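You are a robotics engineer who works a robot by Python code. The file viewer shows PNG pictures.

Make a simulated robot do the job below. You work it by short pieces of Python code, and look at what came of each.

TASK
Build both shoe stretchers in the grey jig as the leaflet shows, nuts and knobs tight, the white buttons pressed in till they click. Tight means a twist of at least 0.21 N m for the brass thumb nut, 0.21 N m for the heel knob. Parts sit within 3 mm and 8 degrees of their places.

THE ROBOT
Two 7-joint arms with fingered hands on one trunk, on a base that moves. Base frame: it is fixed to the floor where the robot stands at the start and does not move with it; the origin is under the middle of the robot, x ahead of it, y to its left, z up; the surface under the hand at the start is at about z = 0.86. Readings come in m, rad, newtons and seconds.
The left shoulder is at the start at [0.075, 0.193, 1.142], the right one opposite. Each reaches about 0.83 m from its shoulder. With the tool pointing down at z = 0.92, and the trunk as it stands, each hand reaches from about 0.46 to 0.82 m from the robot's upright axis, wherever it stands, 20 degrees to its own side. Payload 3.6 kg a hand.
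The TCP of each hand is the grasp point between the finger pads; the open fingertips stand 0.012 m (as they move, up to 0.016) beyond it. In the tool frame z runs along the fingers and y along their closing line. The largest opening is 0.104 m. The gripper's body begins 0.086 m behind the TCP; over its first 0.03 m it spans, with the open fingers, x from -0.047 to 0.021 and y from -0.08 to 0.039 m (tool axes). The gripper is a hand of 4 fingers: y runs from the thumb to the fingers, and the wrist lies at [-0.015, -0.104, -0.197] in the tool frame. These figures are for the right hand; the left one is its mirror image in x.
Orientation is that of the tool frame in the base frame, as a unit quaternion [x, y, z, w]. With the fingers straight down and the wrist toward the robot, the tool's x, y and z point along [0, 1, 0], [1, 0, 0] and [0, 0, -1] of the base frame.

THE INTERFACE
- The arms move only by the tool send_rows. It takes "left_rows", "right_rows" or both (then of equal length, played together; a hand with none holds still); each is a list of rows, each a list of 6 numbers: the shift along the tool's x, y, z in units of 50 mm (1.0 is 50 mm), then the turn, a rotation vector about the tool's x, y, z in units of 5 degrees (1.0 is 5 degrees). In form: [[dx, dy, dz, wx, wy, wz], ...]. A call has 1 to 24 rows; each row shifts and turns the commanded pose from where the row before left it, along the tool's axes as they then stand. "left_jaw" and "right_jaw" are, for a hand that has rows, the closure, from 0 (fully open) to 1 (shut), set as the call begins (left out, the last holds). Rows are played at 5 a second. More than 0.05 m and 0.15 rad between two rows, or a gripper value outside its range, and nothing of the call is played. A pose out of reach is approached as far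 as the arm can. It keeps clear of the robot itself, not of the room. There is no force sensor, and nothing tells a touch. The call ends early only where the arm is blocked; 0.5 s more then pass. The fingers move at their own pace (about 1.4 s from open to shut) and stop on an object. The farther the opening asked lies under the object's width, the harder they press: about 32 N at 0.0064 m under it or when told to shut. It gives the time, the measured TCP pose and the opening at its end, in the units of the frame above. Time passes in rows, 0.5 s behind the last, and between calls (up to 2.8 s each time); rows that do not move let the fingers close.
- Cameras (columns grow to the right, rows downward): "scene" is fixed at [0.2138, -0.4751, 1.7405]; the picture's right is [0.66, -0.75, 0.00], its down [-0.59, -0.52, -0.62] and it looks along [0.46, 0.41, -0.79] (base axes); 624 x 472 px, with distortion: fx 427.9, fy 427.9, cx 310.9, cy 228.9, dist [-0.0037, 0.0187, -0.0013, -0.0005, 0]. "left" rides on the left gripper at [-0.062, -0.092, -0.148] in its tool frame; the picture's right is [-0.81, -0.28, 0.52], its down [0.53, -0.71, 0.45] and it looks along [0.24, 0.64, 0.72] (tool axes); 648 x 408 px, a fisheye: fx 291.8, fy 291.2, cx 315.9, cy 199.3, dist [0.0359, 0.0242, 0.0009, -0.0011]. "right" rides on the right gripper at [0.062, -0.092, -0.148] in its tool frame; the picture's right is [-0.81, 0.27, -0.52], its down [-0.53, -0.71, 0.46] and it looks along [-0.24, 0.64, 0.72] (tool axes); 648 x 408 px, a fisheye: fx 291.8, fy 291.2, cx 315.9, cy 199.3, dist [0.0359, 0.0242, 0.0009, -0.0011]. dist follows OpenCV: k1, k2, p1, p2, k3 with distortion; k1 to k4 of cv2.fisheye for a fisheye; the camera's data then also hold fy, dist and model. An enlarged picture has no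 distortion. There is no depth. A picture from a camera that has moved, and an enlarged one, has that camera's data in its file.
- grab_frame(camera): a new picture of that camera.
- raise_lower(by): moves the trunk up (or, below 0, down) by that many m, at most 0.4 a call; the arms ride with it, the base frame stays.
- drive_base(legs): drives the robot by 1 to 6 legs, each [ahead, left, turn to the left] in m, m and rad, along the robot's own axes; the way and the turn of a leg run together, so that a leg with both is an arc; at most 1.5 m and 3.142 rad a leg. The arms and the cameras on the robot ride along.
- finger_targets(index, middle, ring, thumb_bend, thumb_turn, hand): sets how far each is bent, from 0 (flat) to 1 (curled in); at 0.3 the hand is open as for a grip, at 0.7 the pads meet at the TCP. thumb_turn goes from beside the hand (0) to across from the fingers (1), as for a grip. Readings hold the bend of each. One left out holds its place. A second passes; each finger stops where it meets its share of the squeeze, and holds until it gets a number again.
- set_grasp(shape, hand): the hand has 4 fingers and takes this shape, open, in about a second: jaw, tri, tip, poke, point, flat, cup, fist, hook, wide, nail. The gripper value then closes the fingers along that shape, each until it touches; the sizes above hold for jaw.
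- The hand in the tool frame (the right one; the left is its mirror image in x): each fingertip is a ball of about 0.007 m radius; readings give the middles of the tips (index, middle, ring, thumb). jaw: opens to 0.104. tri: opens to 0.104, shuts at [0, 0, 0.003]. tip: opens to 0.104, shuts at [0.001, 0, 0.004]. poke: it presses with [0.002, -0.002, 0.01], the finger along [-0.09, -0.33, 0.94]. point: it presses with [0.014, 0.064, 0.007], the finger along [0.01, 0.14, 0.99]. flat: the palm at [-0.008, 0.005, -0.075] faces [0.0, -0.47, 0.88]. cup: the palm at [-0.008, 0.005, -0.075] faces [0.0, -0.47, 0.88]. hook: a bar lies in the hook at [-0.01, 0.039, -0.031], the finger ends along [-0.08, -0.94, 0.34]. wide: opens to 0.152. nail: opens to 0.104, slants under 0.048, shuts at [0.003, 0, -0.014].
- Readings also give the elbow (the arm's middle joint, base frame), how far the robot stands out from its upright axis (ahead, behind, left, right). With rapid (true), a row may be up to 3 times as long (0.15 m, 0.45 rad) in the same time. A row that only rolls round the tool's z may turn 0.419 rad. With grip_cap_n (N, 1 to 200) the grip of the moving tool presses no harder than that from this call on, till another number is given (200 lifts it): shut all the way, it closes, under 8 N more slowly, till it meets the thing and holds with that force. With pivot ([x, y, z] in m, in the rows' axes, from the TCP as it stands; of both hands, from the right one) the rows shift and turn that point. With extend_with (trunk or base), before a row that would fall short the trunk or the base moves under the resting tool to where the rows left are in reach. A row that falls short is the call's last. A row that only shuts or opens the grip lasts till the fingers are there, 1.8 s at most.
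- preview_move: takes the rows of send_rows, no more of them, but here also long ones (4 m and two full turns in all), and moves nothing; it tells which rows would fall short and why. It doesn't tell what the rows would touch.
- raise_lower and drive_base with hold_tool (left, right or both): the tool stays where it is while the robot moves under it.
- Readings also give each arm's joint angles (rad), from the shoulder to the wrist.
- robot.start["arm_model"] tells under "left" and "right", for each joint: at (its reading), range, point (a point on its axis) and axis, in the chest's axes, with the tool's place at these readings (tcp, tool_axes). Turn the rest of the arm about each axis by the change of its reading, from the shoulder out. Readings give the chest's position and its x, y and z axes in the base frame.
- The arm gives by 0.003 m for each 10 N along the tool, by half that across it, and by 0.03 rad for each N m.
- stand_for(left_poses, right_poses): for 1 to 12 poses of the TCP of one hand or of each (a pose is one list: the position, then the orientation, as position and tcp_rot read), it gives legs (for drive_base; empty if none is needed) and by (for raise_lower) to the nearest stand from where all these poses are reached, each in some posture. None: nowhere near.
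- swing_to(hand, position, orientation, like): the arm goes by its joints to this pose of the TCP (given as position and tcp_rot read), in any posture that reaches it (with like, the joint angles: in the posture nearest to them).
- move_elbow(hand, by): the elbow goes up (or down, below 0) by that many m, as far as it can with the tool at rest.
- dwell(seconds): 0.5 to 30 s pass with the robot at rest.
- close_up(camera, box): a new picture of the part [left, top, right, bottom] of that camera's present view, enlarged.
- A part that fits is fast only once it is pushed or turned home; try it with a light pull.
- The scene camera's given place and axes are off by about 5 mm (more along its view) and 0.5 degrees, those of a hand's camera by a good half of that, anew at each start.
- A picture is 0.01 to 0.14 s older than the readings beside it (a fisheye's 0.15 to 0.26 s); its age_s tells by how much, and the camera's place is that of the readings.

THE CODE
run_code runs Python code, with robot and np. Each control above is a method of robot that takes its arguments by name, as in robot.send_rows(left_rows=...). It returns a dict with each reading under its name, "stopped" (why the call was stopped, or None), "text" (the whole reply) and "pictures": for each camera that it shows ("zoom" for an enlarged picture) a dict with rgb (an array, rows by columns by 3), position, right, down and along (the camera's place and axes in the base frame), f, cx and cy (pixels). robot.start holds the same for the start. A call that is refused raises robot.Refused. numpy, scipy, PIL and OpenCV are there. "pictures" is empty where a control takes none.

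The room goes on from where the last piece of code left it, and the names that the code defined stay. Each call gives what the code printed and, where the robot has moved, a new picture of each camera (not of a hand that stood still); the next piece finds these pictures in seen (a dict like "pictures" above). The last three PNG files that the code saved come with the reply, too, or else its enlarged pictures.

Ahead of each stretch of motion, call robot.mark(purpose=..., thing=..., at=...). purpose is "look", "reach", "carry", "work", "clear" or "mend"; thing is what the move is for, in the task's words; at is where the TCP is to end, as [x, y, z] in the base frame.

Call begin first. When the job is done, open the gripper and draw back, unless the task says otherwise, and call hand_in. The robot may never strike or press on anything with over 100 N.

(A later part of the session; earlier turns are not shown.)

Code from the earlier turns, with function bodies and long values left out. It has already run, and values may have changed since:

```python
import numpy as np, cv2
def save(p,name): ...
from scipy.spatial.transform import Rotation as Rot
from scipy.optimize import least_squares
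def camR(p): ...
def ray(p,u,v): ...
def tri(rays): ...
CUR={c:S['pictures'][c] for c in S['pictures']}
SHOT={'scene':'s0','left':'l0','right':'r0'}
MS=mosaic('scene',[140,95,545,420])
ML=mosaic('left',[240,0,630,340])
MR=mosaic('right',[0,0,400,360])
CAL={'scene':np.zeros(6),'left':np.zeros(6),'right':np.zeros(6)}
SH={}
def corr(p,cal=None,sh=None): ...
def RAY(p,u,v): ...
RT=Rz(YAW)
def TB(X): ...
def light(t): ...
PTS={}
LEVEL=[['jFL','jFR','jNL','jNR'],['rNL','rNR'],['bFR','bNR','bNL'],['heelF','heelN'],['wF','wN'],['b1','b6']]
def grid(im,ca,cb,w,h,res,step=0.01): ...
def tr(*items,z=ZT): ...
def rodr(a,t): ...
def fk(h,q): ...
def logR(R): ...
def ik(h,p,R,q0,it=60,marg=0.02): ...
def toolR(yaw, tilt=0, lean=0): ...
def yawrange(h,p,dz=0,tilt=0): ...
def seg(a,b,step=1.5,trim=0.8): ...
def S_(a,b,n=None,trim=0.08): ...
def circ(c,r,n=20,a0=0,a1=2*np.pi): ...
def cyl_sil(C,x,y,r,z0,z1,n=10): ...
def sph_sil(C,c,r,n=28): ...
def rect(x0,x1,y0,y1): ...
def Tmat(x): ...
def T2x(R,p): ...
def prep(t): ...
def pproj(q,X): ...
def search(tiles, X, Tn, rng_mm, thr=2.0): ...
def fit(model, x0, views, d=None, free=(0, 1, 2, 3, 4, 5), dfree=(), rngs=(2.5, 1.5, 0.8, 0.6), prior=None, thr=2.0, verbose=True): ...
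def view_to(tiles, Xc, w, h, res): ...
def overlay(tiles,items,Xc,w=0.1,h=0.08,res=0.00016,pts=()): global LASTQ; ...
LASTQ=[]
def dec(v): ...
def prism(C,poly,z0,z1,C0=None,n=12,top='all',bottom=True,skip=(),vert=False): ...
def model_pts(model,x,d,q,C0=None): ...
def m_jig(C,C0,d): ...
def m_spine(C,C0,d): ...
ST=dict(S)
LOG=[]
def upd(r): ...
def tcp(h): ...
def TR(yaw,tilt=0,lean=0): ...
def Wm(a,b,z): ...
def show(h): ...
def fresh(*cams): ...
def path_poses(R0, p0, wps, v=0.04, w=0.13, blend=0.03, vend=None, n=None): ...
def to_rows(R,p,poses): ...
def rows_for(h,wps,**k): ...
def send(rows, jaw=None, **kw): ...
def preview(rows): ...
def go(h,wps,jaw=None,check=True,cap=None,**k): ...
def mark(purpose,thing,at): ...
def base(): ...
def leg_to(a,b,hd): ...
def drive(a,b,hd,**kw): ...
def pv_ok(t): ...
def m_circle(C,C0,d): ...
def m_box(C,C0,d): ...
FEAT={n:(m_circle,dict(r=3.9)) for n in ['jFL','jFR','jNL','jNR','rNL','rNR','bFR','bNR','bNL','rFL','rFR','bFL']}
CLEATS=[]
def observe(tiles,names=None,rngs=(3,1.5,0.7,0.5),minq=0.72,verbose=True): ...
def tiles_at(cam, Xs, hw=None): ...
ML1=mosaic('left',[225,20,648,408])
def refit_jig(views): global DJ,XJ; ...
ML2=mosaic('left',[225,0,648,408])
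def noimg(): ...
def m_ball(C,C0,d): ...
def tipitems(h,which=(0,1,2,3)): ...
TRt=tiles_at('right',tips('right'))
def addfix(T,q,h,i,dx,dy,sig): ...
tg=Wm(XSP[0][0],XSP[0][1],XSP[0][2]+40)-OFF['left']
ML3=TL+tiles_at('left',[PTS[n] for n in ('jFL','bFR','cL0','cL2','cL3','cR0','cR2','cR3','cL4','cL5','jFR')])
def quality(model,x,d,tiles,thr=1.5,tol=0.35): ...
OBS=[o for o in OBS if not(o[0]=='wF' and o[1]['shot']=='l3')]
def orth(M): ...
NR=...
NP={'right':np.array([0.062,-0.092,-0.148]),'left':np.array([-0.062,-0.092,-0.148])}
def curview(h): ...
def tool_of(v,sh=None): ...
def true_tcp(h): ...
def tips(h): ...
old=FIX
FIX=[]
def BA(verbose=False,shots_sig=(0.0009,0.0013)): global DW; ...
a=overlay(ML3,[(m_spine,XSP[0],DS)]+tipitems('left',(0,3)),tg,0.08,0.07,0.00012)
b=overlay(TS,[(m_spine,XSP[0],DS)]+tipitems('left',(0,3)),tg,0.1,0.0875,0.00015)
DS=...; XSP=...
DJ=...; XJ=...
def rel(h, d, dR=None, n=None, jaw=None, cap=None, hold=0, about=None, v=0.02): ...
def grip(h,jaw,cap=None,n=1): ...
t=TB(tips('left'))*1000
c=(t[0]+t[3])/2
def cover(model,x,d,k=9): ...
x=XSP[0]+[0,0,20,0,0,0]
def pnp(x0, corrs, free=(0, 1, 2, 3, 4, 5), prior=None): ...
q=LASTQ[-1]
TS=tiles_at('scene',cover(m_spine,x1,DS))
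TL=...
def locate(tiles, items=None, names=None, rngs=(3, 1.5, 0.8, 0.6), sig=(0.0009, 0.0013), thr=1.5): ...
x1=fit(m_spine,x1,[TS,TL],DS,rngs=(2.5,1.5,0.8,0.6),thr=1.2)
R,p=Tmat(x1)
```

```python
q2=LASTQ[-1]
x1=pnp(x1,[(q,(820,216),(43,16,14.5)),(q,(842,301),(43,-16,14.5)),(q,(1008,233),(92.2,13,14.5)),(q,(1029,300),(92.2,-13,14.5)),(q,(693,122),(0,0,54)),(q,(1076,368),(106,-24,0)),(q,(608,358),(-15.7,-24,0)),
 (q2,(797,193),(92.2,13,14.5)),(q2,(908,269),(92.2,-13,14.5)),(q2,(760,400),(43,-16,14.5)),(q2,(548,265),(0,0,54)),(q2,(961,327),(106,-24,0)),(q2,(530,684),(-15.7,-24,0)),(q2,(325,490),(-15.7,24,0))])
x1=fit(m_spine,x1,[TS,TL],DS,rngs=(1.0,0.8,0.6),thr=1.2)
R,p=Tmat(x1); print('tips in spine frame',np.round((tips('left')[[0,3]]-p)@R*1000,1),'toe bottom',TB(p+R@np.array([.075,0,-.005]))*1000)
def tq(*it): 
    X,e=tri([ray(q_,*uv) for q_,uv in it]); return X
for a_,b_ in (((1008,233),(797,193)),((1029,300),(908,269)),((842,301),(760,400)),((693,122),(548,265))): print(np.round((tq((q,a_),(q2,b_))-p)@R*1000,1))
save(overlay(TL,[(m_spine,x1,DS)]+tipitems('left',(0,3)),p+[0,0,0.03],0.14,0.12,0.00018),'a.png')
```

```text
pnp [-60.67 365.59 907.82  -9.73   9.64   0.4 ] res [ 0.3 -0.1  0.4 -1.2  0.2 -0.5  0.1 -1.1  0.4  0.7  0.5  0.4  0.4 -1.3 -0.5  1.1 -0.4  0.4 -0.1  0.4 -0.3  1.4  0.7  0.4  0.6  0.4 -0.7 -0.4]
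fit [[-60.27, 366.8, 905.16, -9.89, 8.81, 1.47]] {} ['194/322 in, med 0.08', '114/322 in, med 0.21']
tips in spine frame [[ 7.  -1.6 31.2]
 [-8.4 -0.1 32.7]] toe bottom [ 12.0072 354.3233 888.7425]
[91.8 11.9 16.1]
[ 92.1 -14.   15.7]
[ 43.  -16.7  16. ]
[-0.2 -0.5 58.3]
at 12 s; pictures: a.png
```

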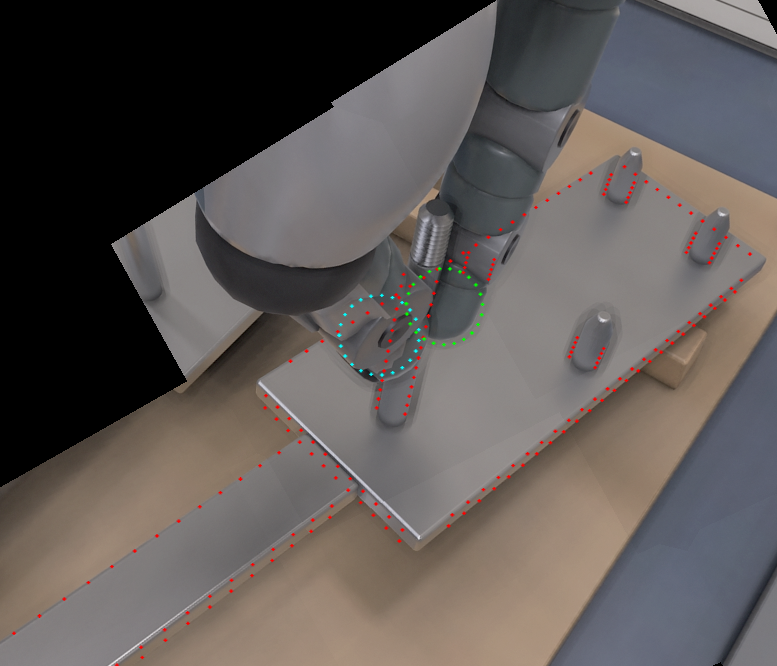

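```python
def rprism(C,poly,z0,z1,r,n=12,skip=(),bottom=True):
    # silhouette edges of a prism with rounded edges
    out=[]; m=len(poly)
    for i in range(m):
        if i in skip: continue
        a=np.array(poly[i],float);b=np.array(poly[(i+1)%m],float);e=np.r_[b-a,0];e/=np.linalg.norm(e);nn=np.array([e[1],-e[0],0])
        v=dec(nn@(C-np.r_[a,z1])/np.linalg.norm(C-np.r_[a,z1])); k=n[i] if hasattr(n,'__len__') else n
        if v>0 and (not bottom or v<0.08): continue
        z=z1-r if v<=0 else z0+r
        A=np.r_[a,z]-nn*r;B=np.r_[b,z]-nn*r; s=np.cross(e,C-A); s/=np.linalg.norm(s)
        if s@(nn+np.array([0,0,1 if v<=0 else -1]))<0: s=-s
        out.append(S_(A+r*s,B+r*s,k))
    return out
DS.update(t=5,r=0.9,hw=24,bw=8,rw=16,ph=16,sh=58,ptr=1.2,str_=1.9)
def m_spine(C,C0,d):
    r=d['r']
    L=rprism(C,rect(d['xb'],d['xf'],-d['hw'],d['hw']),-d['t'],0,r,n=[24,12,24,12])+rprism(C,rect(d['xh'],d['xb'],-d['bw'],d['bw']),-d['t'],0,r,n=16,skip=(1,3))+rprism(C,rect(d['xe'],d['xh'],-d['rw'],d['rw']),-d['t'],0,r,n=12)
    for x,y in ((d['p1x'],d['p1y']),(d['p1x'],-d['p1y']),(d['p2x'],d['p2y']),(d['p2x'],-d['p2y']),(d['p3x'],0)): L+=cyl_sil(C,x,y,d['pr'],1.5,8,5)+[circ([x,y,d['ph']],d['ptr'],9)]
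    for x in (0,d['sx']): L+=cyl_sil(C,x,0,d['sr'],3,44,14)+[circ([x,0,d['sh']],d['str_'],12)]
    return L
XSP,DS=fit(m_spine,XSP,[MS,MR,ML1,ML2,ML3],DS,free=(0,1,2,3),dfree=('t','r','hw','bw','rw','xf','xb','xh','xe','p1x','p1y','p2x','p2y','p3x','sx','pr','sr','ph','sh','ptr','str_'),thr=1.2,rngs=(1.0,0.7,0.5))
x1=fit(m_spine,(x1+np.array([-60.67,365.59,907.82,-9.73,9.64,0.4]))/2,[TS,TL],DS,rngs=(1.5,1.0,0.8,0.6),thr=1.2)
def lane(s):
    Rj,pj=Tmat(XJ); c=(DJ['xf']+DJ['xr'])/2-(DS['xf']+DS['xe'])/2
    return T2x(Rj,pj+Rj@np.array([c,s*DJ['lane'],5.0])/1000)
def hand_for(h,xnow,xgoal):
    R,p=true_tcp(h); R0,p0=Tmat(xnow); R1,p1=Tmat(xgoal); dR=R1@R0.T
    return p1+dR@(p-p0),dR@R
def gov(h,wps,jaw=None,check=True,cap=None,**k):
    R,p=true_tcp(h); rows={h:to_rows(R,p,path_poses(R,p,wps,**k))}
    if check:
        t=preview(rows)
        if not pv_ok(t): print('PREVIEW:',t); raise RuntimeError('short')
    ok=send(rows,None if jaw is None else {h:jaw},**({} if cap is None else {'grip_cap_n':cap})); fresh(h); show(h); return ok
GR=lane(-1); print(GR)
xa=np.array([-57,352,912,0,0,0]); xb=GR+[0,0,27,0,0,0]; xc=GR+[0,0,14,0,0,0]
wps=[hand_for('left',x1,x) for x in (xa,xb,xc)]
mark('carry','first spine',hand_for('left',x1,GR)[0])
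gov('left',wps,v=0.025,w=0.06,blend=0.01)
JF=[PTS[n] for n in CLEATS+['jFL','jFR','jNL','jNR','rNL','rFL']]
def look(model,x,d,cams,k=9,extra=None):
    out=[]
    fresh(*cams)
    for c in cams:
        pts=list(cover(model,x,d,k))+([] if c=='scene' else list(JF if extra is None else extra))
        T=tiles_at(c,pts)
        if c!='scene' and T: locate(T)
        out.append(T)
    return out
TS,TL=look(m_spine,xc,DS,('scene','left'))
x2=fit(m_spine,xc,[TS,TL],DS,rngs=(4,2.5,1.5,0.8,0.6),thr=1.2)
save(overlay(TS,[(m_spine,x2,DS)],Tmat(x2)[1]+[-0.02,0,0.01],0.3,0.15,0.00025),'a.png')
```

```text
fit [[-55.5, 364.13, 885.79, 1.12, 0.0, 0.0], [-56.51, 442.19, 885.83, 0.26, 0.0, 0.0]] {'t': 5.04, 'r': 0.79, 'hw': 23.97, 'bw': 7.76, 'rw': 15.75, 'xf': 105.95, 'xb': -15.91, 'xh': -100.92, 'xe': -149.54, 'p1x': 92.13, 'p1y': 13.0, 'p2x': 43.06, 'p2y': 16.06, 'p3x': -107.74, 'sx': -128.23, 'pr': 2.99, 'sr': 2.95, 'ph': 14.15, 'sh': 57.17, 'ptr': 1.07, 'str_': 1.92} ['240/327 in, med 0.12', '166/327 in, med 0.29', '142/315 in, med 0.13', '238/315 in, med 0.11', '124/315 in, med 0.05', '245/327 in, med 0.12', '147/327 in, med 0.34', '135/315 in, med 0.15', '108/315 in, med 0.09', '0/315 in, med 9.00']
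fit [[-60.4, 366.34, 906.05, -10.0, 8.75, 1.14]] {} ['177/327 in, med 0.11', '101/327 in, med 0.25']
[-55.098   90.8979 878.1168   0.1858   0.       0.    ]
left tcp [-53.8  88.6 926.9] yaw,tilt,side [10.27  8.61 -2.37] w 0.0 bend [0.75, 1.0, 1.0, 0.74, 0.95] q [1.482, 0.977, -1.004, 2.313, 0.579, -1.583, 1.295] t 15.7
locate l7 [0.7 0.3 2.6 0.1 2.4 0.4] 160/177 in true tcp [-53.9  89.8 926.5]
fit [[-57.44, 89.3, 891.86, 0.55, -0.26, -0.89]] {} ['76/327 in, med 0.53', '42/315 in, med 0.28']
at 16 s; pictures: scene, left, a.png
```

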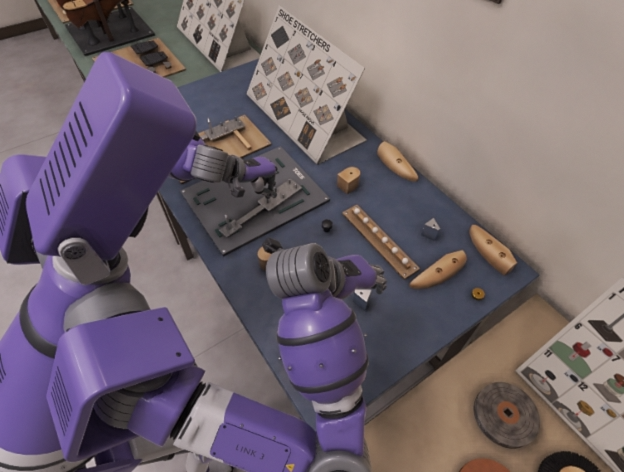

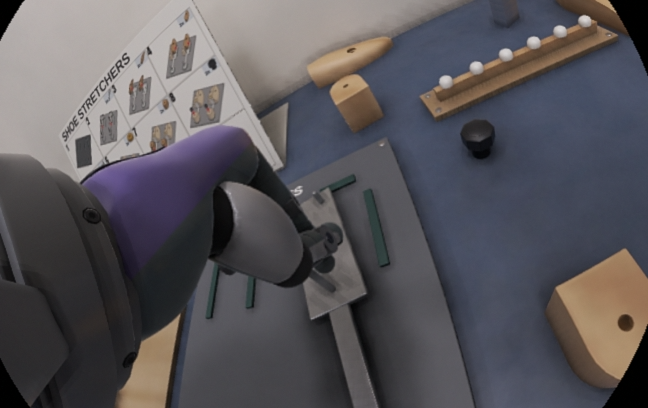

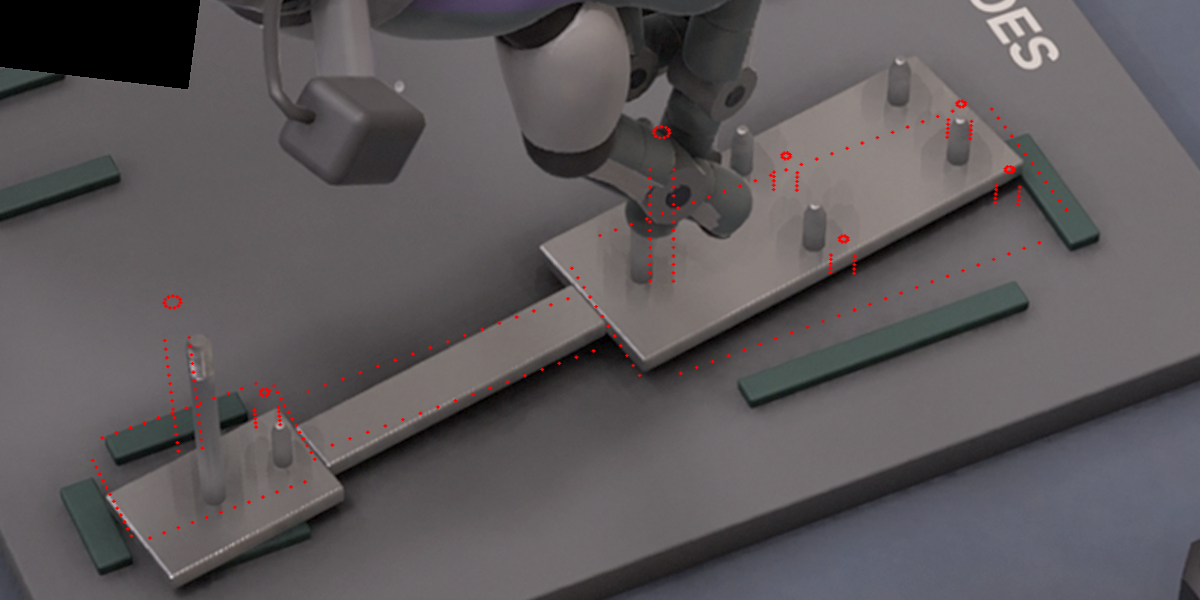

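```python
q=LASTQ[-1]; print(ST['left_fingertips'])
ph=14.2
x2=pnp(xc,[(q,(900,61),(92.1,13,ph)),(q,(960,121),(92.1,-13,ph)),(q,(741,129),(43,16,ph)),(q,(815,206),(43,-16,ph)),(q,(280,425),(-107.7,0,ph)),(q,(197,341),(-128.2,0,57.2)),(q,(645,362),(-15.9,-24,0)),(q,(541,247),(-15.9,24,0)),(q,(176,577),(-149.5,-16,0)),(q,(1022,160),(106,-24,0))],prior=[50,50,20,50,50,50])
fresh('right'); TRr=tiles_at('right',list(cover(m_spine,x2,DS))+JF); locate(TRr)
x2=fit(m_spine,x2,[TS,TL,TRr],DS,rngs=(4,2.5,1.5,0.8,0.6),thr=1.2)
R,p=Tmat(x2); print('tips in spine frame',np.round((tips('left')[[0,3]]-p)@R*1000,1))
a=overlay(TL,[(m_spine,x2,DS)]+tipitems('left',(0,3)),p+[0,0,0.03],0.12,0.12,0.00018); q2=LASTQ[-1]
b=overlay(TRr,[(m_spine,x2,DS)]+tipitems('left',(0,3)),p+[0,0,0.03],0.14,0.12,0.00018)
save(np.hstack([a,b]),'a.png')
```

```text
[[-0.0041, -0.0091, -0.0011], [0.0094, -0.0019, -0.0588], [0.0246, -0.004, -0.0653], [-0.0141, 0.005, -0.0023]]
pnp [-56.26 103.42 881.54   9.94   0.02  -1.17] res [-0.2  0.3 -0.1 -0.4  0.2  0.8 -0.1 -0.2  0.6 -0.4  0.1  0.4 -0.1 -0.5 -0.7 -0.2 -0.3  0.1  0.7  0. ]
locate r3 [ 0.5 -0.6  0.5 -0.9  0.2 -0.5] 88/211 in true tcp [-122.1 -313.3 1060.1]
fit [[-56.37, 103.7, 881.65, 9.74, -0.14, -0.03]] {} ['234/327 in, med 0.15', '113/327 in, med 0.11', '123/327 in, med 0.19']
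tips in spine frame [[ -9.  -18.3  44.8]
 [  4.8 -28.1  48.4]]
at 16 s; pictures: a.png
```

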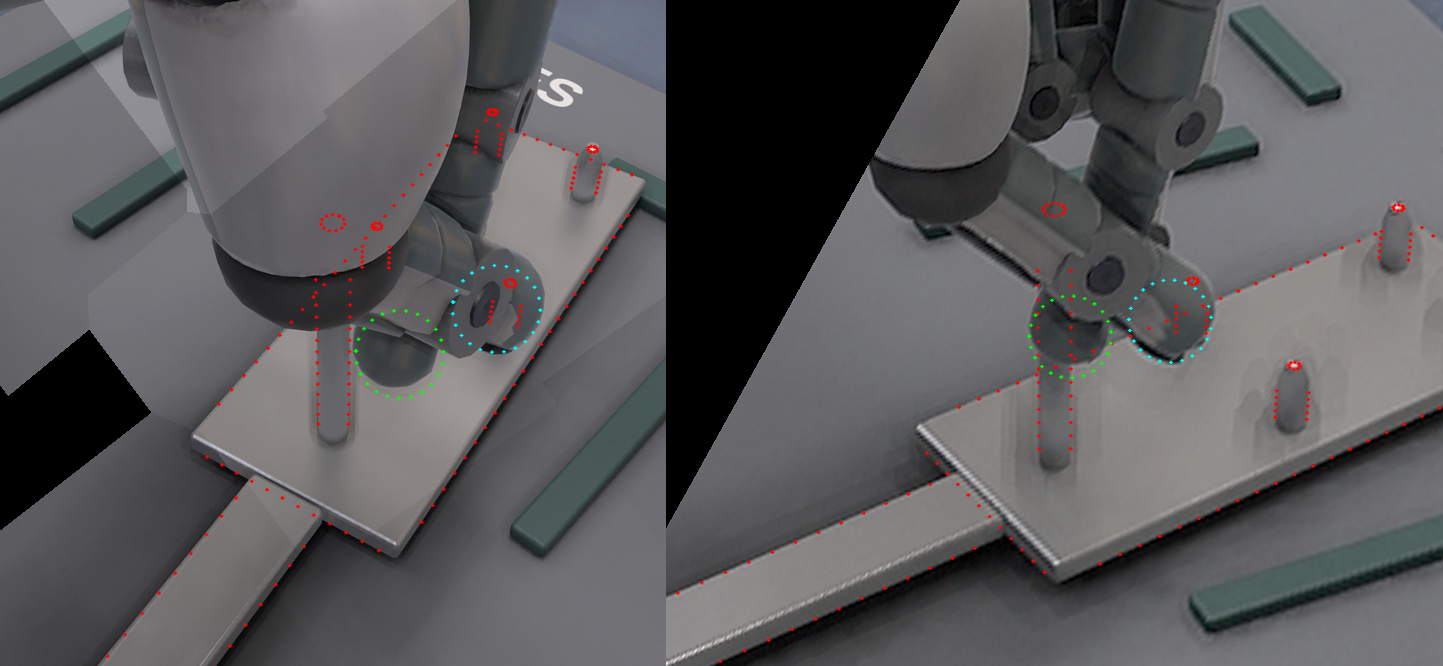

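```python
XS1=x2.copy()
R,p=true_tcp('left')
def spt(x,l): R,p=Tmat(x); return p+R@np.array(l,float)/1000
gp=spt(XS1,[-32,0,0])
mark('mend','first spine',gp)
gov('left',[(p+RT@[0.01,-0.003,0.05],TR(15))],jaw=0.5,v=0.025)
upd(robot.set_grasp(shape='jaw',hand='left')); fresh('left')
gov('left',[(Wm(-70,100,975),TR(60)),(gp+[0,0,0.06],TR(90+XS1[3])),(gp+[0,0,0.02],None)],jaw=0.68,w=0.14)
print(ST['left_fingertips'])
TS,TL=look(m_spine,XS1,DS,('scene','left'))
print(np.round((tips('left')-Tmat(XS1)[1])@Tmat(XS1)[0]*1000,1))
save(overlay(TL,[(m_spine,XS1,DS)]+tipitems('left'),gp,0.16,0.12,0.00018),'a.png')
```

```text
left tcp [-46.   85.5 977.7] yaw,tilt,side [15.13 -0.16 -0.16] w 0.0509 bend [0.5, 0.93, 0.95, 0.5, 1.0] q [1.676, 0.843, -0.951, 2.161, 0.831, -1.826, 1.255] t 17.0
left tcp [-88.  100.3 899.1] yaw,tilt,side [99.36  0.1   0.23] w 0.0322 bend [0.57, 0.58, 0.57, 0.58, 1.0] q [2.379, 0.529, -2.079, 1.829, 1.604, -1.803, 2.946] t 22.1
[[-0.0065, 0.0238, 0.0035], [0.0108, 0.0233, 0.0047], [0.0271, 0.0246, 0.0006], [-0.0005, -0.0241, 0.0029]]
locate l10 [ 1.1 -0.7  0.9 -0.8  0.6  1. ] 192/248 in true tcp [-86.7 101.2 900.1]
[[-23.7  26.4  15.1]
 [-41.   26.   14. ]
 [-57.2  27.4  18.2]
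 [-29.9 -21.5  15.5]]
at 22 s; pictures: scene, left, a.png
```

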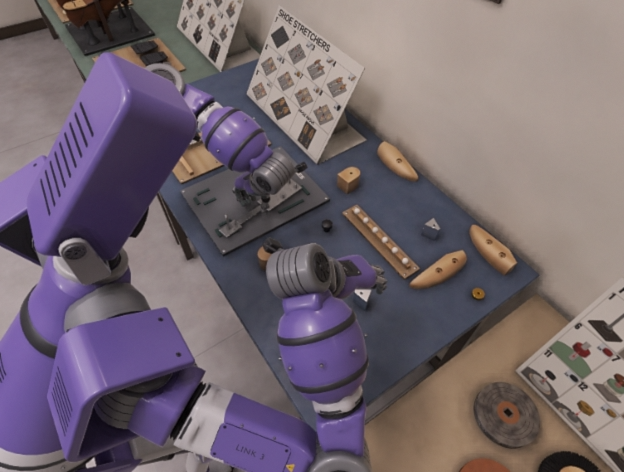

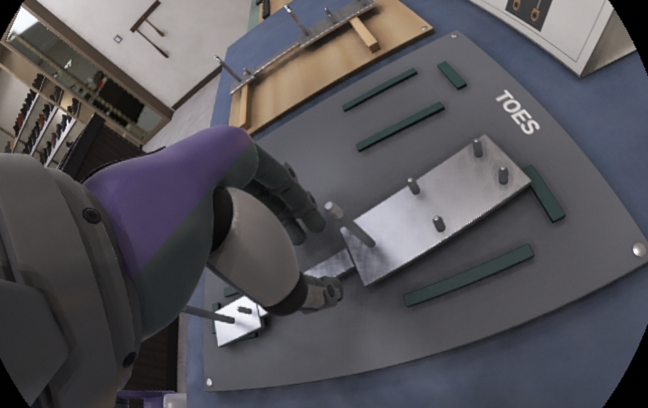

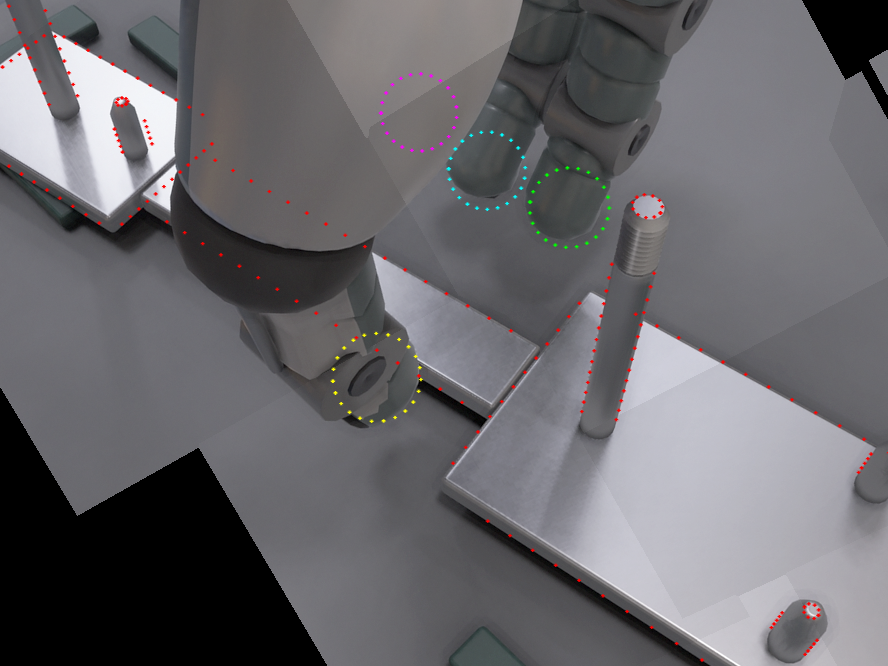

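```python
observe(TL,rngs=(1.2,0.7,0.5),minq=0.6); BA(True)
def shiftworld():
    global XJ
    XJ=XJ+np.r_[DW,0,0,0]
shiftworld(); XJ=fit(m_jig,XJ,[MS,ML,ML2,ML3],DJ,free=(0,1,2,3),rngs=(1,0.6))
XS1=fit(m_spine,XS1+np.r_[DW,0,0,0],[TS,TL],DS,rngs=(1.5,0.8,0.6),thr=1.2); XSP=XSP+np.r_[DW,0,0,0]
def inpart(h,x): R,p=Tmat(x); return np.round((tips(h)-p)@R*1000,1)
t=inpart('left',XS1); print(t)
dl=np.array([-25.5-t[0,0],-((t[0,1]+t[1,1])/2+t[3,1])/2,XJ[2]+7.1-XS1[2]-t[1,2]]); print(dl)
rel('left',RT.T@Tmat(XS1)[0]@dl,v=0.01)
grip('left',1.0,cap=24)
TS,TL=look(m_spine,XS1,DS,('scene','left'))
x2=fit(m_spine,XS1,[TS,TL],DS,rngs=(2.5,1.5,0.8,0.6),thr=1.2); print(inpart('left',x2))
save(overlay(TL,[(m_spine,x2,DS)]+tipitems('left'),gp,0.16,0.12,0.00018),'a.png')
```

```text
l10 [('jFL', 0.1, 0.1), ('jFR', 0.2, 0.3), ('jNR', -0.0, 0.0), ('bFR', -0.1, 0.3), ('cR1', -0.9, -0.1), ('cL0', -0.7, -0.6)]
rms mm 0.108 jig moved [-0.32 -0.46  0.78] jFL [ 88.9 279.1 873.8] size [244.28 314.28]
{'scene': [4.5, -8.3, -10.9, -7.0, 0.7, -2.3], 'left': [-0.0, -1.1, -1.4, -2.1, -0.9, 0.0], 'right': [0.1, -0.4, -1.7, -0.6, -1.8, 0.2]} {'l1': [1.1, 0.6, -0.1, 1.3, -0.8, 0.1], 'r1': [0.1, 0.4, -1.1, -0.4, 0.6, 0.2], 'l2': [-0.2, -0.7, -2.0, -0.1, -1.7, -0.3], 'l3': [0.1, 0.2, 0.9, -0.2, 2.0, 0.5], 'l6': [-0.2, 1.2, 0.9, 1.5, 0.4, -1.1], 'l7': [0.7, 0.3, 2.6, 0.1, 2.4, 0.4], 'r3': [0.5, -0.6, 0.5, -0.9, 0.2, -0.5], 'l10': [0.6, -0.4, 0.8, 0.1, 0.7, 0.6]} [[0.5, 0.1], [-0.1, -0.3], [-0.5, -1.0], [-0.5, -0.7], [-0.8, 0.5], [0.5, -0.3], [-1.0, 0.6]]
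fit [[-77.57, 156.53, 873.79, 0.2, 0.0, 0.0]] {} ['225/264 in, med 0.14', '217/234 in, med 0.09', '154/252 in, med 0.16', '127/252 in, med 0.13']
fit [[-56.45, 103.4, 882.18, 9.88, 0.0, -0.28]] {} ['168/327 in, med 0.23', '252/327 in, med 0.10']
[[-24.   26.6  14.8]
 [-41.3  26.3  13.7]
 [-57.6  27.6  17.9]
 [-30.4 -21.2  15. ]]
[ -1.5     -2.625  -14.9884]
left tcp [-90.2  96.2 884.9] yaw,tilt,side [99.24  0.1   0.23] w 0.0322 bend [0.57, 0.58, 0.57, 0.58, 1.0] q [2.346, 0.517, -2.084, 1.824, 1.585, -1.785, 2.965] t 23.2
left tcp [-90.2  96.2 885.2] yaw,tilt,side [99.13  0.1   0.23] w 0.0113 bend [0.66, 0.67, 0.68, 0.65, 1.0] q [2.346, 0.517, -2.084, 1.826, 1.583, -1.785, 2.964] t 24.5
[[-0.0049, 0.0102, 0.0038], [0.0116, 0.0123, 0.0029], [0.0279, 0.0102, 0.0015], [-0.0006, -0.0138, 0.003]]
locate l12 [ 0.8 -0.1  1.3 -1.5  0.1 -1. ] 188/239 in true tcp [-88.9  97.4 884.5]
fit [[-56.4, 102.24, 882.34, 10.44, 0.07, -0.68]] {} ['159/327 in, med 0.24', '231/327 in, med 0.10']
[[-27.8  11.3  -1.6]
 [-44.2  13.7  -0.6]
 [-60.6  11.9   0.8]
 [-32.5 -12.6  -1.1]]
at 24 s; pictures: scene, left, a.png
```

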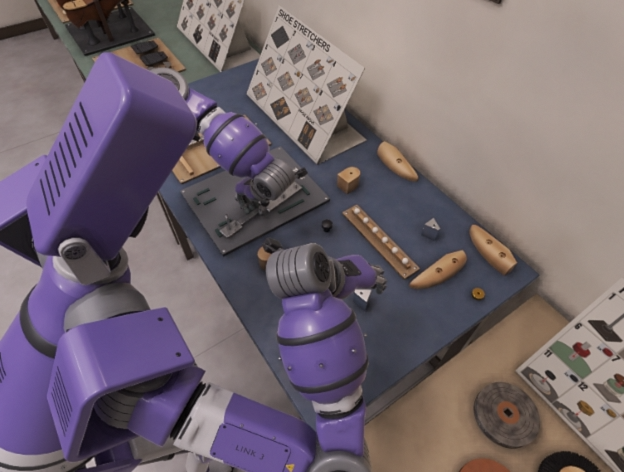

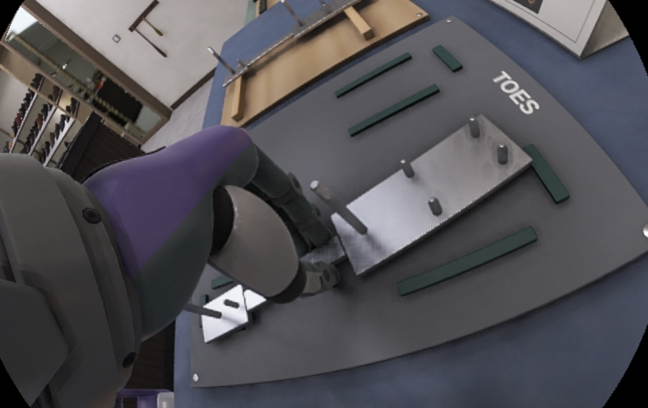

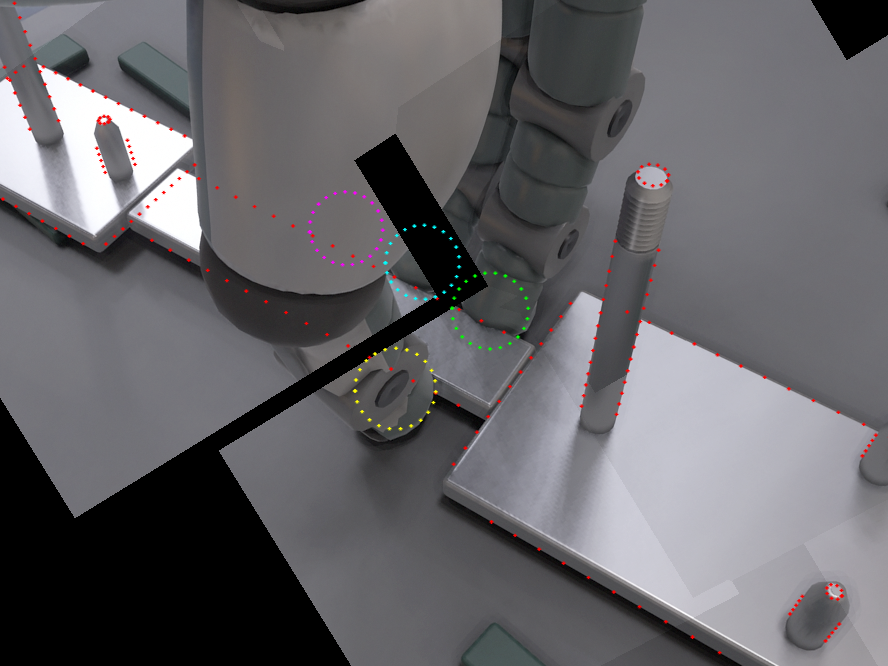

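```python
GR=lane(-1); print(GR)
xg=GR.copy(); xg[2]=x2[2]+2; xg[4:]=x2[4:]
mark('mend','first spine',hand_for('left',x2,xg)[0])
gov('left',[hand_for('left',x2,x2+[0,0,2,0,0,0]),hand_for('left',x2,xg)],v=0.004,w=0.04,blend=0.001)
TS,TL=look(m_spine,xg,DS,('scene','left'))
x3=fit(m_spine,xg,[TS,TL],DS,rngs=(4,2.5,1.5,0.8,0.6),thr=1.2); print(inpart('left',x3),np.round(x3-GR,2))
save(overlay(TL,[(m_spine,x3,DS),(m_jig,XJ,DJ)],Tmat(x3)[1],0.26,0.14,0.00022),'a.png')
```

```text
[-55.3602  90.4607 878.7878   0.1984   0.       0.    ]
left tcp [-89.   91.6 889.5] yaw,tilt,side [89.58  0.36 -0.07] w 0.0041 bend [0.69, 0.7, 0.71, 0.72, 1.0] q [2.367, 0.525, -2.087, 1.899, 1.501, -1.77, 2.869] t 26.4
locate l13 [  4.    2.    0.6   6.1 -11.6   1.2] 146/223 in true tcp [-87.6  92.1 888.5]
fit [[-51.68, 90.09, 883.73, 1.37, -0.23, -1.13]] {} ['92/327 in, med 0.48', '131/327 in, med 0.22']
[[-28.1  11.9   1.6]
 [-46.6  11.2   2.7]
 [-62.4   7.6   5.3]
 [-35.9   5.2   6. ]] [ 3.68 -0.37  4.94  1.17 -0.23 -1.13]
at 26 s; pictures: scene, left, a.png
```

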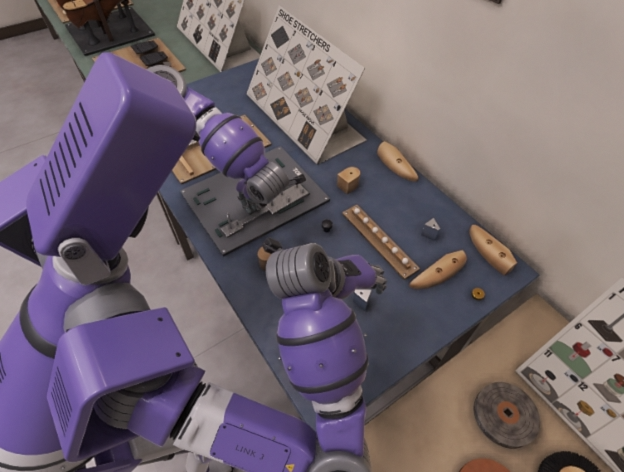

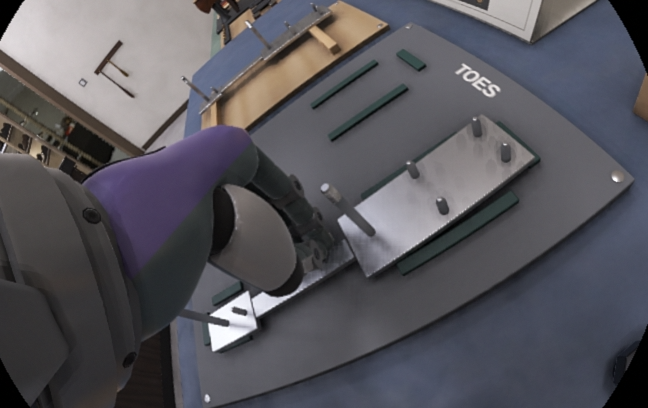

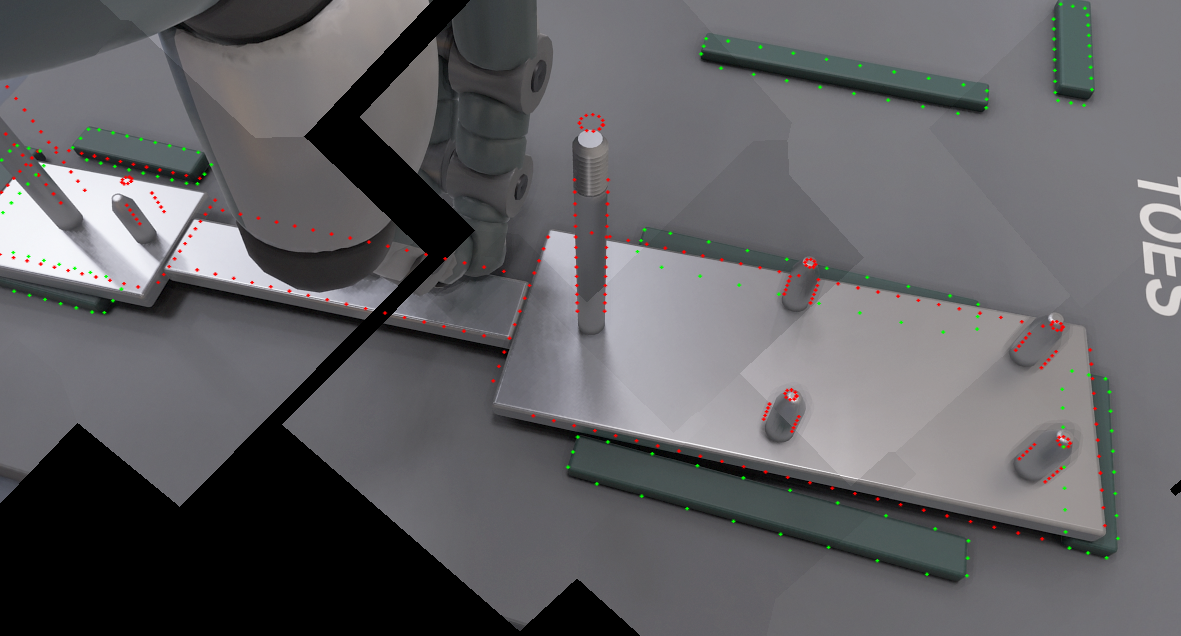

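```python
print(ST['left_fingertips'])
SH.pop('l13')
def m_jigsub(sel):
    def m(C,C0,d):
        L=[]
        for s,sn in ((-1,'R'),(1,'L')):
            y=s*d['lane'];w=d['w']
            for k,R_ in enumerate((rect(d['xf'],d['xf']+w,y-d['lf'],y+d['lf']),rect(d['xr']-w,d['xr'],y-d['lr'],y+d['lr']),rect(d['s0'],d['s1'],y+d['gf'],y+d['gf']+w),rect(d['s0'],d['s1'],y-d['gf']-w,y-d['gf']),rect(d['r0'],d['r1'],y+d['gr'],y+d['gr']+w),rect(d['r0'],d['r1'],y-d['gr']-w,y-d['gr']))):
                if sn+str(k) in sel or sn in sel: L+=prism(C,R_,0,d['h'],C0,n=[8,3,8,3] if k>1 else [3,8,3,8],top='far')
        return L
    return m
def m_plate(C,C0,d): return prism(C,rect(-d['lx'],d['lx'],-d['ly'],d['ly']),-12,0,n=30,top='far',bottom=False)
cj=np.mean([TB(PTS[n]) for n in('jFL','jFR','jNL','jNR')],0)*1000
XP,DP=fit(m_plate,[*cj,0.2,0,0],[MS,ML,MR,ML1,ML2,ML3],dict(lx=164,ly=129),free=(0,1,3),dfree=('lx','ly'),rngs=(2,1,0.6))
STATIC=[(m_jigsub(('L','R3')),XJ,DJ),(m_plate,XP,DP)]
locate(TL,STATIC,rngs=(2,1,0.6))
q=LASTQ[-1]
fresh('right'); TRr=tiles_at('right',list(cover(m_spine,x3,DS))+JF); locate(TRr,STATIC)
best=[]
for yw in (1.5,3,4.5):
    for db in (0,2,4):
        x=fit(m_spine,[-54,GR[1]+db,882.2,yw,0,0],[TL,TRr],DS,free=(0,1,3),rngs=(2,1),thr=1.2,verbose=False); best.append((quality(m_spine,x,DS,TL).mean()+quality(m_spine,x,DS,TRr).mean(),x))
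best.sort(key=lambda b:-b[0]); x3=fit(m_spine,best[0][1],[TS,TL,TRr],DS,rngs=(1.5,0.8,0.6),thr=1.2); print(inpart('left',x3),np.round(x3-GR,2))
save(overlay(TL,[(m_spine,x3,DS),(m_jig,XJ,DJ)],Tmat(x3)[1],0.26,0.14,0.00022),'a.png')
```

```text
[[-0.0075, 0.0092, 0.0036], [0.011, 0.008, 0.0026], [0.0267, 0.0041, 0.0], [0.0002, 0.0025, -0.001]]
fit [[-68.14, 156.31, 873.79, 0.21, 0.0, 0.0]] {'lx': 164.37, 'ly': 129.54} ['48/60 in, med 0.21', '89/90 in, med 0.06', '43/60 in, med 0.09', '88/120 in, med 0.14', '36/90 in, med 0.09', '31/90 in, med 0.19']
locate l13 [  4.1   1.9   0.6   6.3 -12.    1.6] 119/170 in true tcp [-87.6  92.1 888.5]
locate r4 [ 0.3 -1.2  1.5  1.5  0.1  0.3] 124/172 in true tcp [-121.8 -312.8 1058.6]
fit [[-51.4, 89.45, 882.65, 3.2, -0.03, 0.29]] {} ['30/327 in, med 0.77', '231/327 in, med 0.11', '147/315 in, med 0.17']
[[-27.9  13.5   2.3]
 [-46.5  13.4   3.4]
 [-62.4  10.5   6. ]
 [-36.    7.2   6.9]] [ 3.96 -1.01  3.86  3.   -0.03  0.29]
at 26 s; pictures: a.png
```

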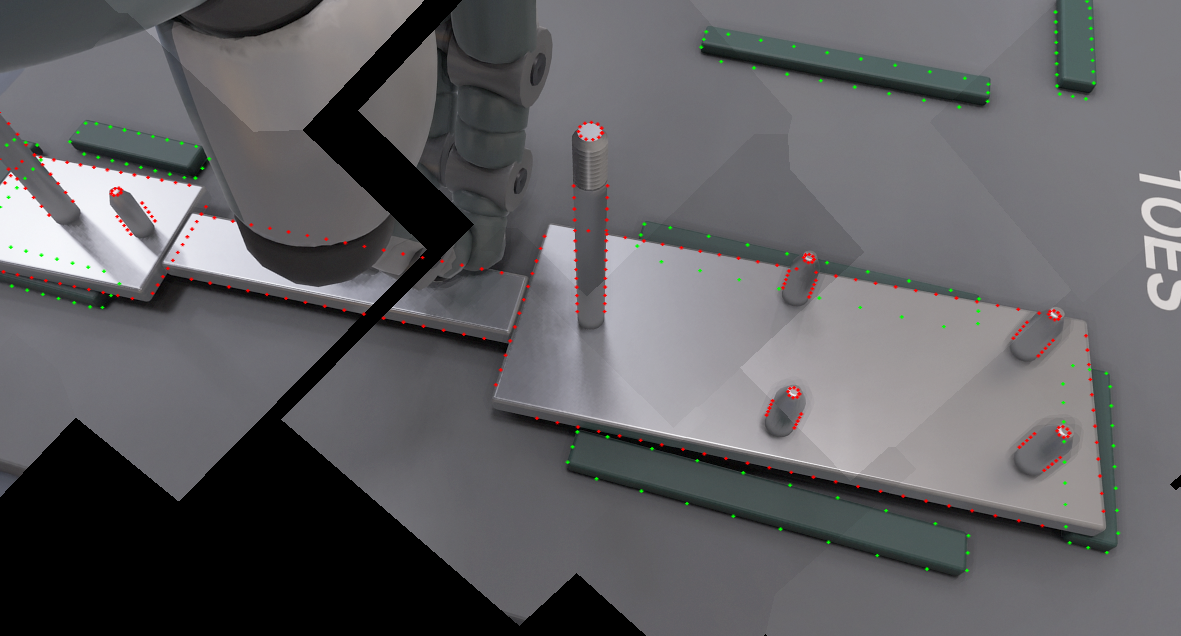

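```python
print([(t['position'].tolist(),t['along'].tolist()) for t in TL[:3]],len({tuple(t['position']) for t in TL}),CUR['left']['position'])
fresh(); print(SHOT,CUR['left']['position'],CUR['left']['along'])
TS=tiles_at('scene',cover(m_spine,x3,DS))
save(overlay(TS,[(m_spine,x3,DS),(m_jig,XJ,DJ)],Tmat(x3)[1],0.34,0.2,0.00028),'a.png')
SH.pop('l13')
save(overlay(TL,[(m_plate,XP,DP),(m_jig,XJ,DJ)]+[(m_circle,np.r_[TB(PTS[n])*1000,0,0,0],dict(r=3.9)) for n in ('jFL','jFR','jNR')],Wm(0,150,874),0.4,0.25,0.0003),'b.png')
```

```text
[([0.7132, 0.006, 1.0379], [-0.0683, 0.6902, -0.7204]), ([0.7132, 0.006, 1.0379], [-0.0683, 0.6902, -0.7204]), ([0.7132, 0.006, 1.0379], [-0.0683, 0.6902, -0.7204])] 1 [0.7132 0.006  1.0379]
{'scene': 's0', 'left': 'l13', 'right': 'r4'} [0.7132 0.006  1.0379] [-0.0683  0.6902 -0.7204]
at 26 s; pictures: a.png, b.png
```

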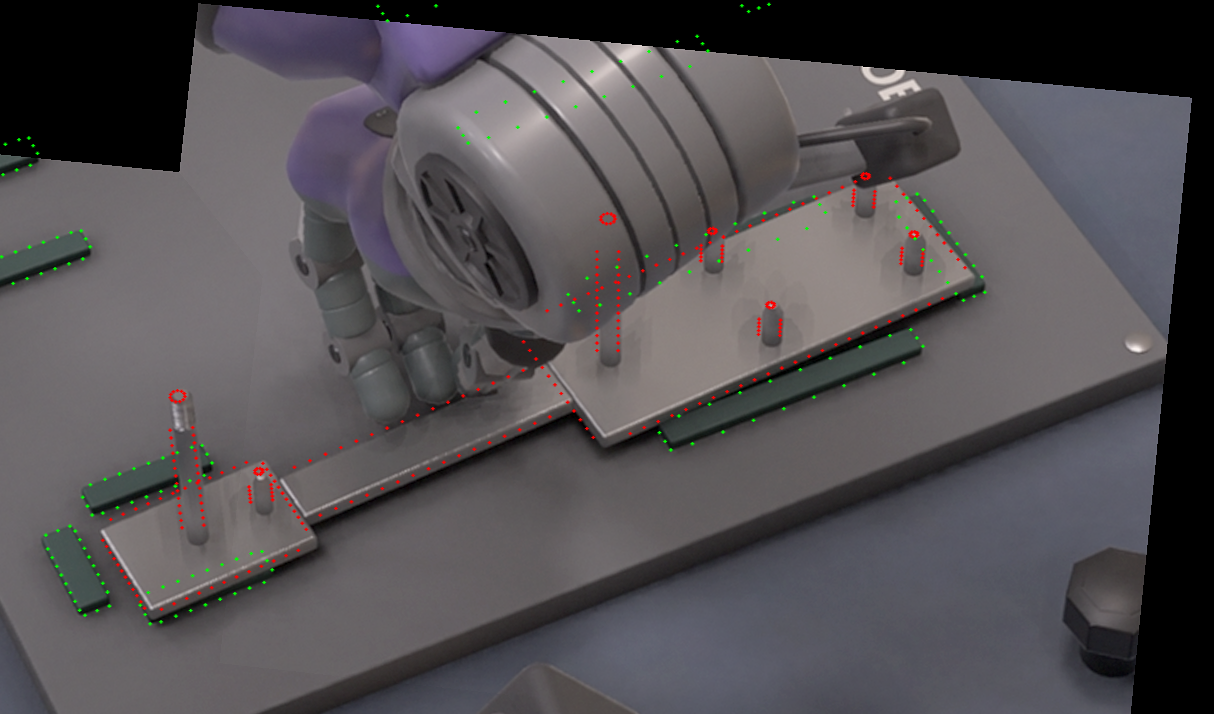

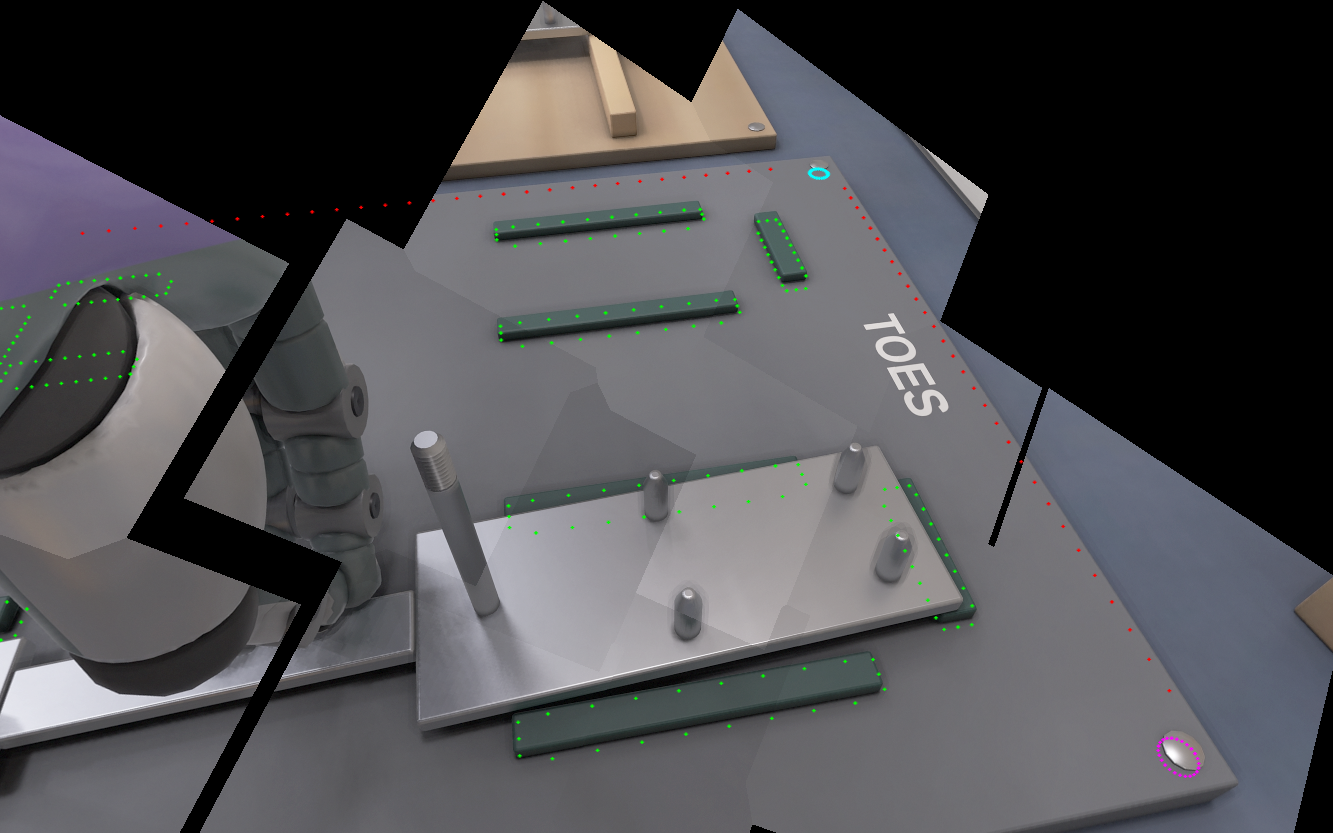

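```python
XS1=fit(m_spine,[-51.2,88.6,882.3,3.5,0,0],[TS],DS,free=(0,1,3),rngs=(1.5,0.8,0.6),thr=1.2); print(np.round(XS1-GR,2))
R,p=true_tcp('left')
mark('mend','first spine',spt(XS1,[0,0,38]))
gov('left',[(p+[0,0,0.035],R)],v=0.02)
upd(robot.set_grasp(shape='tri',hand='left')); fresh('left'); print(ST['left_fingertips'],ST['left_bend'])
def locate2(T,items=None):
    shot=T[0]['shot']; items=STATIC if items is None else items
    locate(T,items,rngs=(5,3,1.5,0.8,0.6))
def look(model,x,d,cams,k=9,extra=None,items=None):
    out=[]
    fresh(*cams)
    for c in cams:
        pts=list(cover(model,x,d,k))+([] if c=='scene' else list(JF if extra is None else extra))
        T=tiles_at(c,pts)
        if c!='scene' and T: locate2(T,items)
        out.append(T)
    return out
TS,TL=look(m_spine,XS1,DS,('scene','left'))
XS1=fit(m_spine,XS1,[TS,TL],DS,rngs=(2.5,1.5,0.8,0.6),thr=1.2); print(inpart('left',XS1),np.round(XS1-GR,2))
save(overlay(TL,[(m_spine,XS1,DS),(m_jig,XJ,DJ)],Tmat(XS1)[1],0.26,0.14,0.0003),'a.png')
```

```text
fit [[-50.8, 88.58, 882.3, 3.53, 0.0, 0.0]] {} ['200/327 in, med 0.17']
[ 4.56 -1.88  3.51  3.33  0.    0.  ]
left tcp [-88.7  91.3 921.8] yaw,tilt,side [89.58  0.21  0.14] w 0.0005 bend [0.71, 0.71, 0.71, 0.77, 1.0] q [2.421, 0.539, -2.065, 1.909, 1.552, -1.805, 2.84] t 27.6
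[[-0.0092, 0.0531, 0.0051], [0.0095, 0.0562, 0.0052], [0.024, -0.0094, -0.0521], [-0.0004, -0.0561, 0.0023]] [0.33, 0.32, 0.93, 0.34, 0.98]
locate l15 [ 1.   0.5  1.1 -0.1 -3.8  1.6] 210/274 in true tcp [-88.1  92.8 921.8]
fit [[-50.68, 88.5, 882.33, 3.55, -0.03, -0.02]] {} ['234/327 in, med 0.17', '253/327 in, med 0.09']
[[-24.2  59.   34.7]
 [-42.6  63.4  34.7]
 [-61.4  -1.4  91.6]
 [-40.7 -49.3  36.8]] [ 4.68 -1.96  3.54  3.35 -0.03 -0.02]
at 35 s; pictures: scene, left, a.png
```

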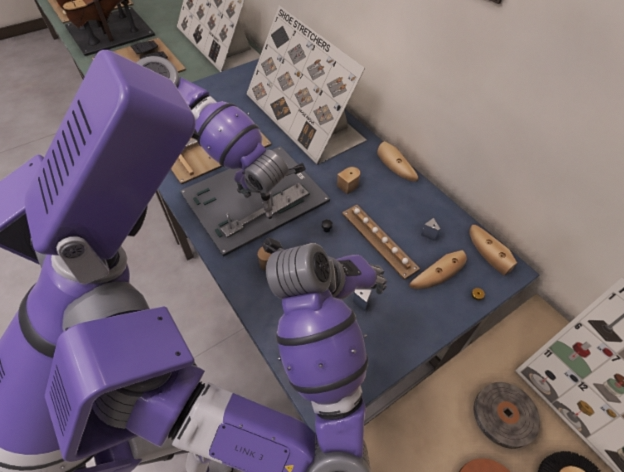

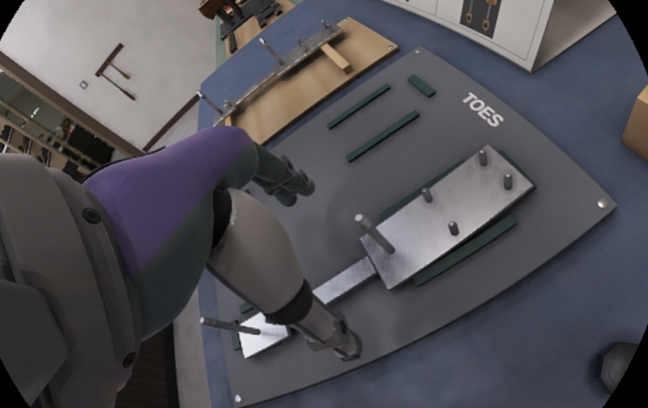

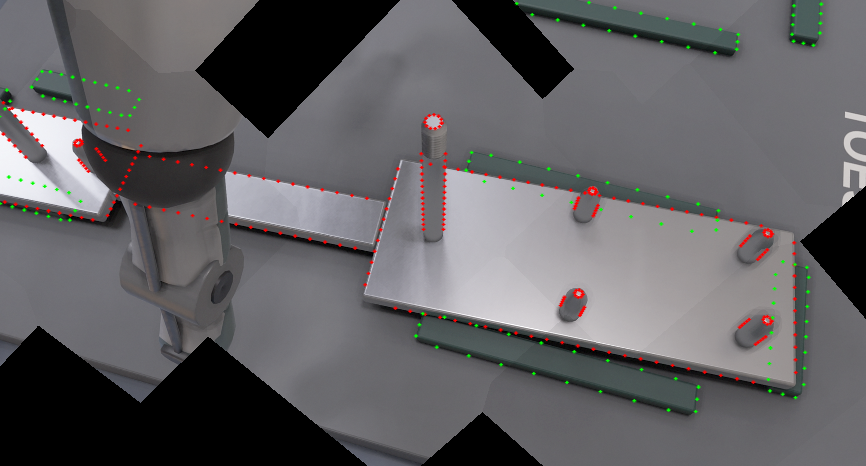

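```python
R,p=true_tcp('left')
tg=spt(XS1,[0,0,40])
gov('left',[(tg,TR(90+XS1[3]))],jaw=0.72,v=0.012)
TS,TL=look(m_spine,XS1,DS,('scene','left'))
print(ST['left_fingertips']); print(inpart('left',XS1))
save(overlay(TL,[(m_spine,XS1,DS)]+tipitems('left',(0,1,3)),tg,0.1,0.08,0.00014),'a.png')
```

```text
left tcp [-52.1  86.4 923.1] yaw,tilt,side [93.15 -0.01  0.11] w 0.0323 bend [0.58, 0.58, 0.96, 0.58, 1.0] q [2.384, 0.471, -2.044, 1.707, 1.562, -1.813, 2.77] t 39.2
locate l16 [ 0.7 -0.7  0.9 -1.1 -3.3  1.1] 214/283 in true tcp [-50.7  87.3 921.8]
[[-0.0079, 0.0215, 0.0039], [0.0094, 0.0238, 0.004], [0.0254, -0.0066, -0.056], [0.0001, -0.0215, 0.0023]]
[[  8.   20.3  35.5]
 [ -9.3  22.7  35.5]
 [-25.3  -7.7  95.5]
 [ -0.3 -22.7  37.1]]
at 39 s; pictures: scene, left, a.png
```

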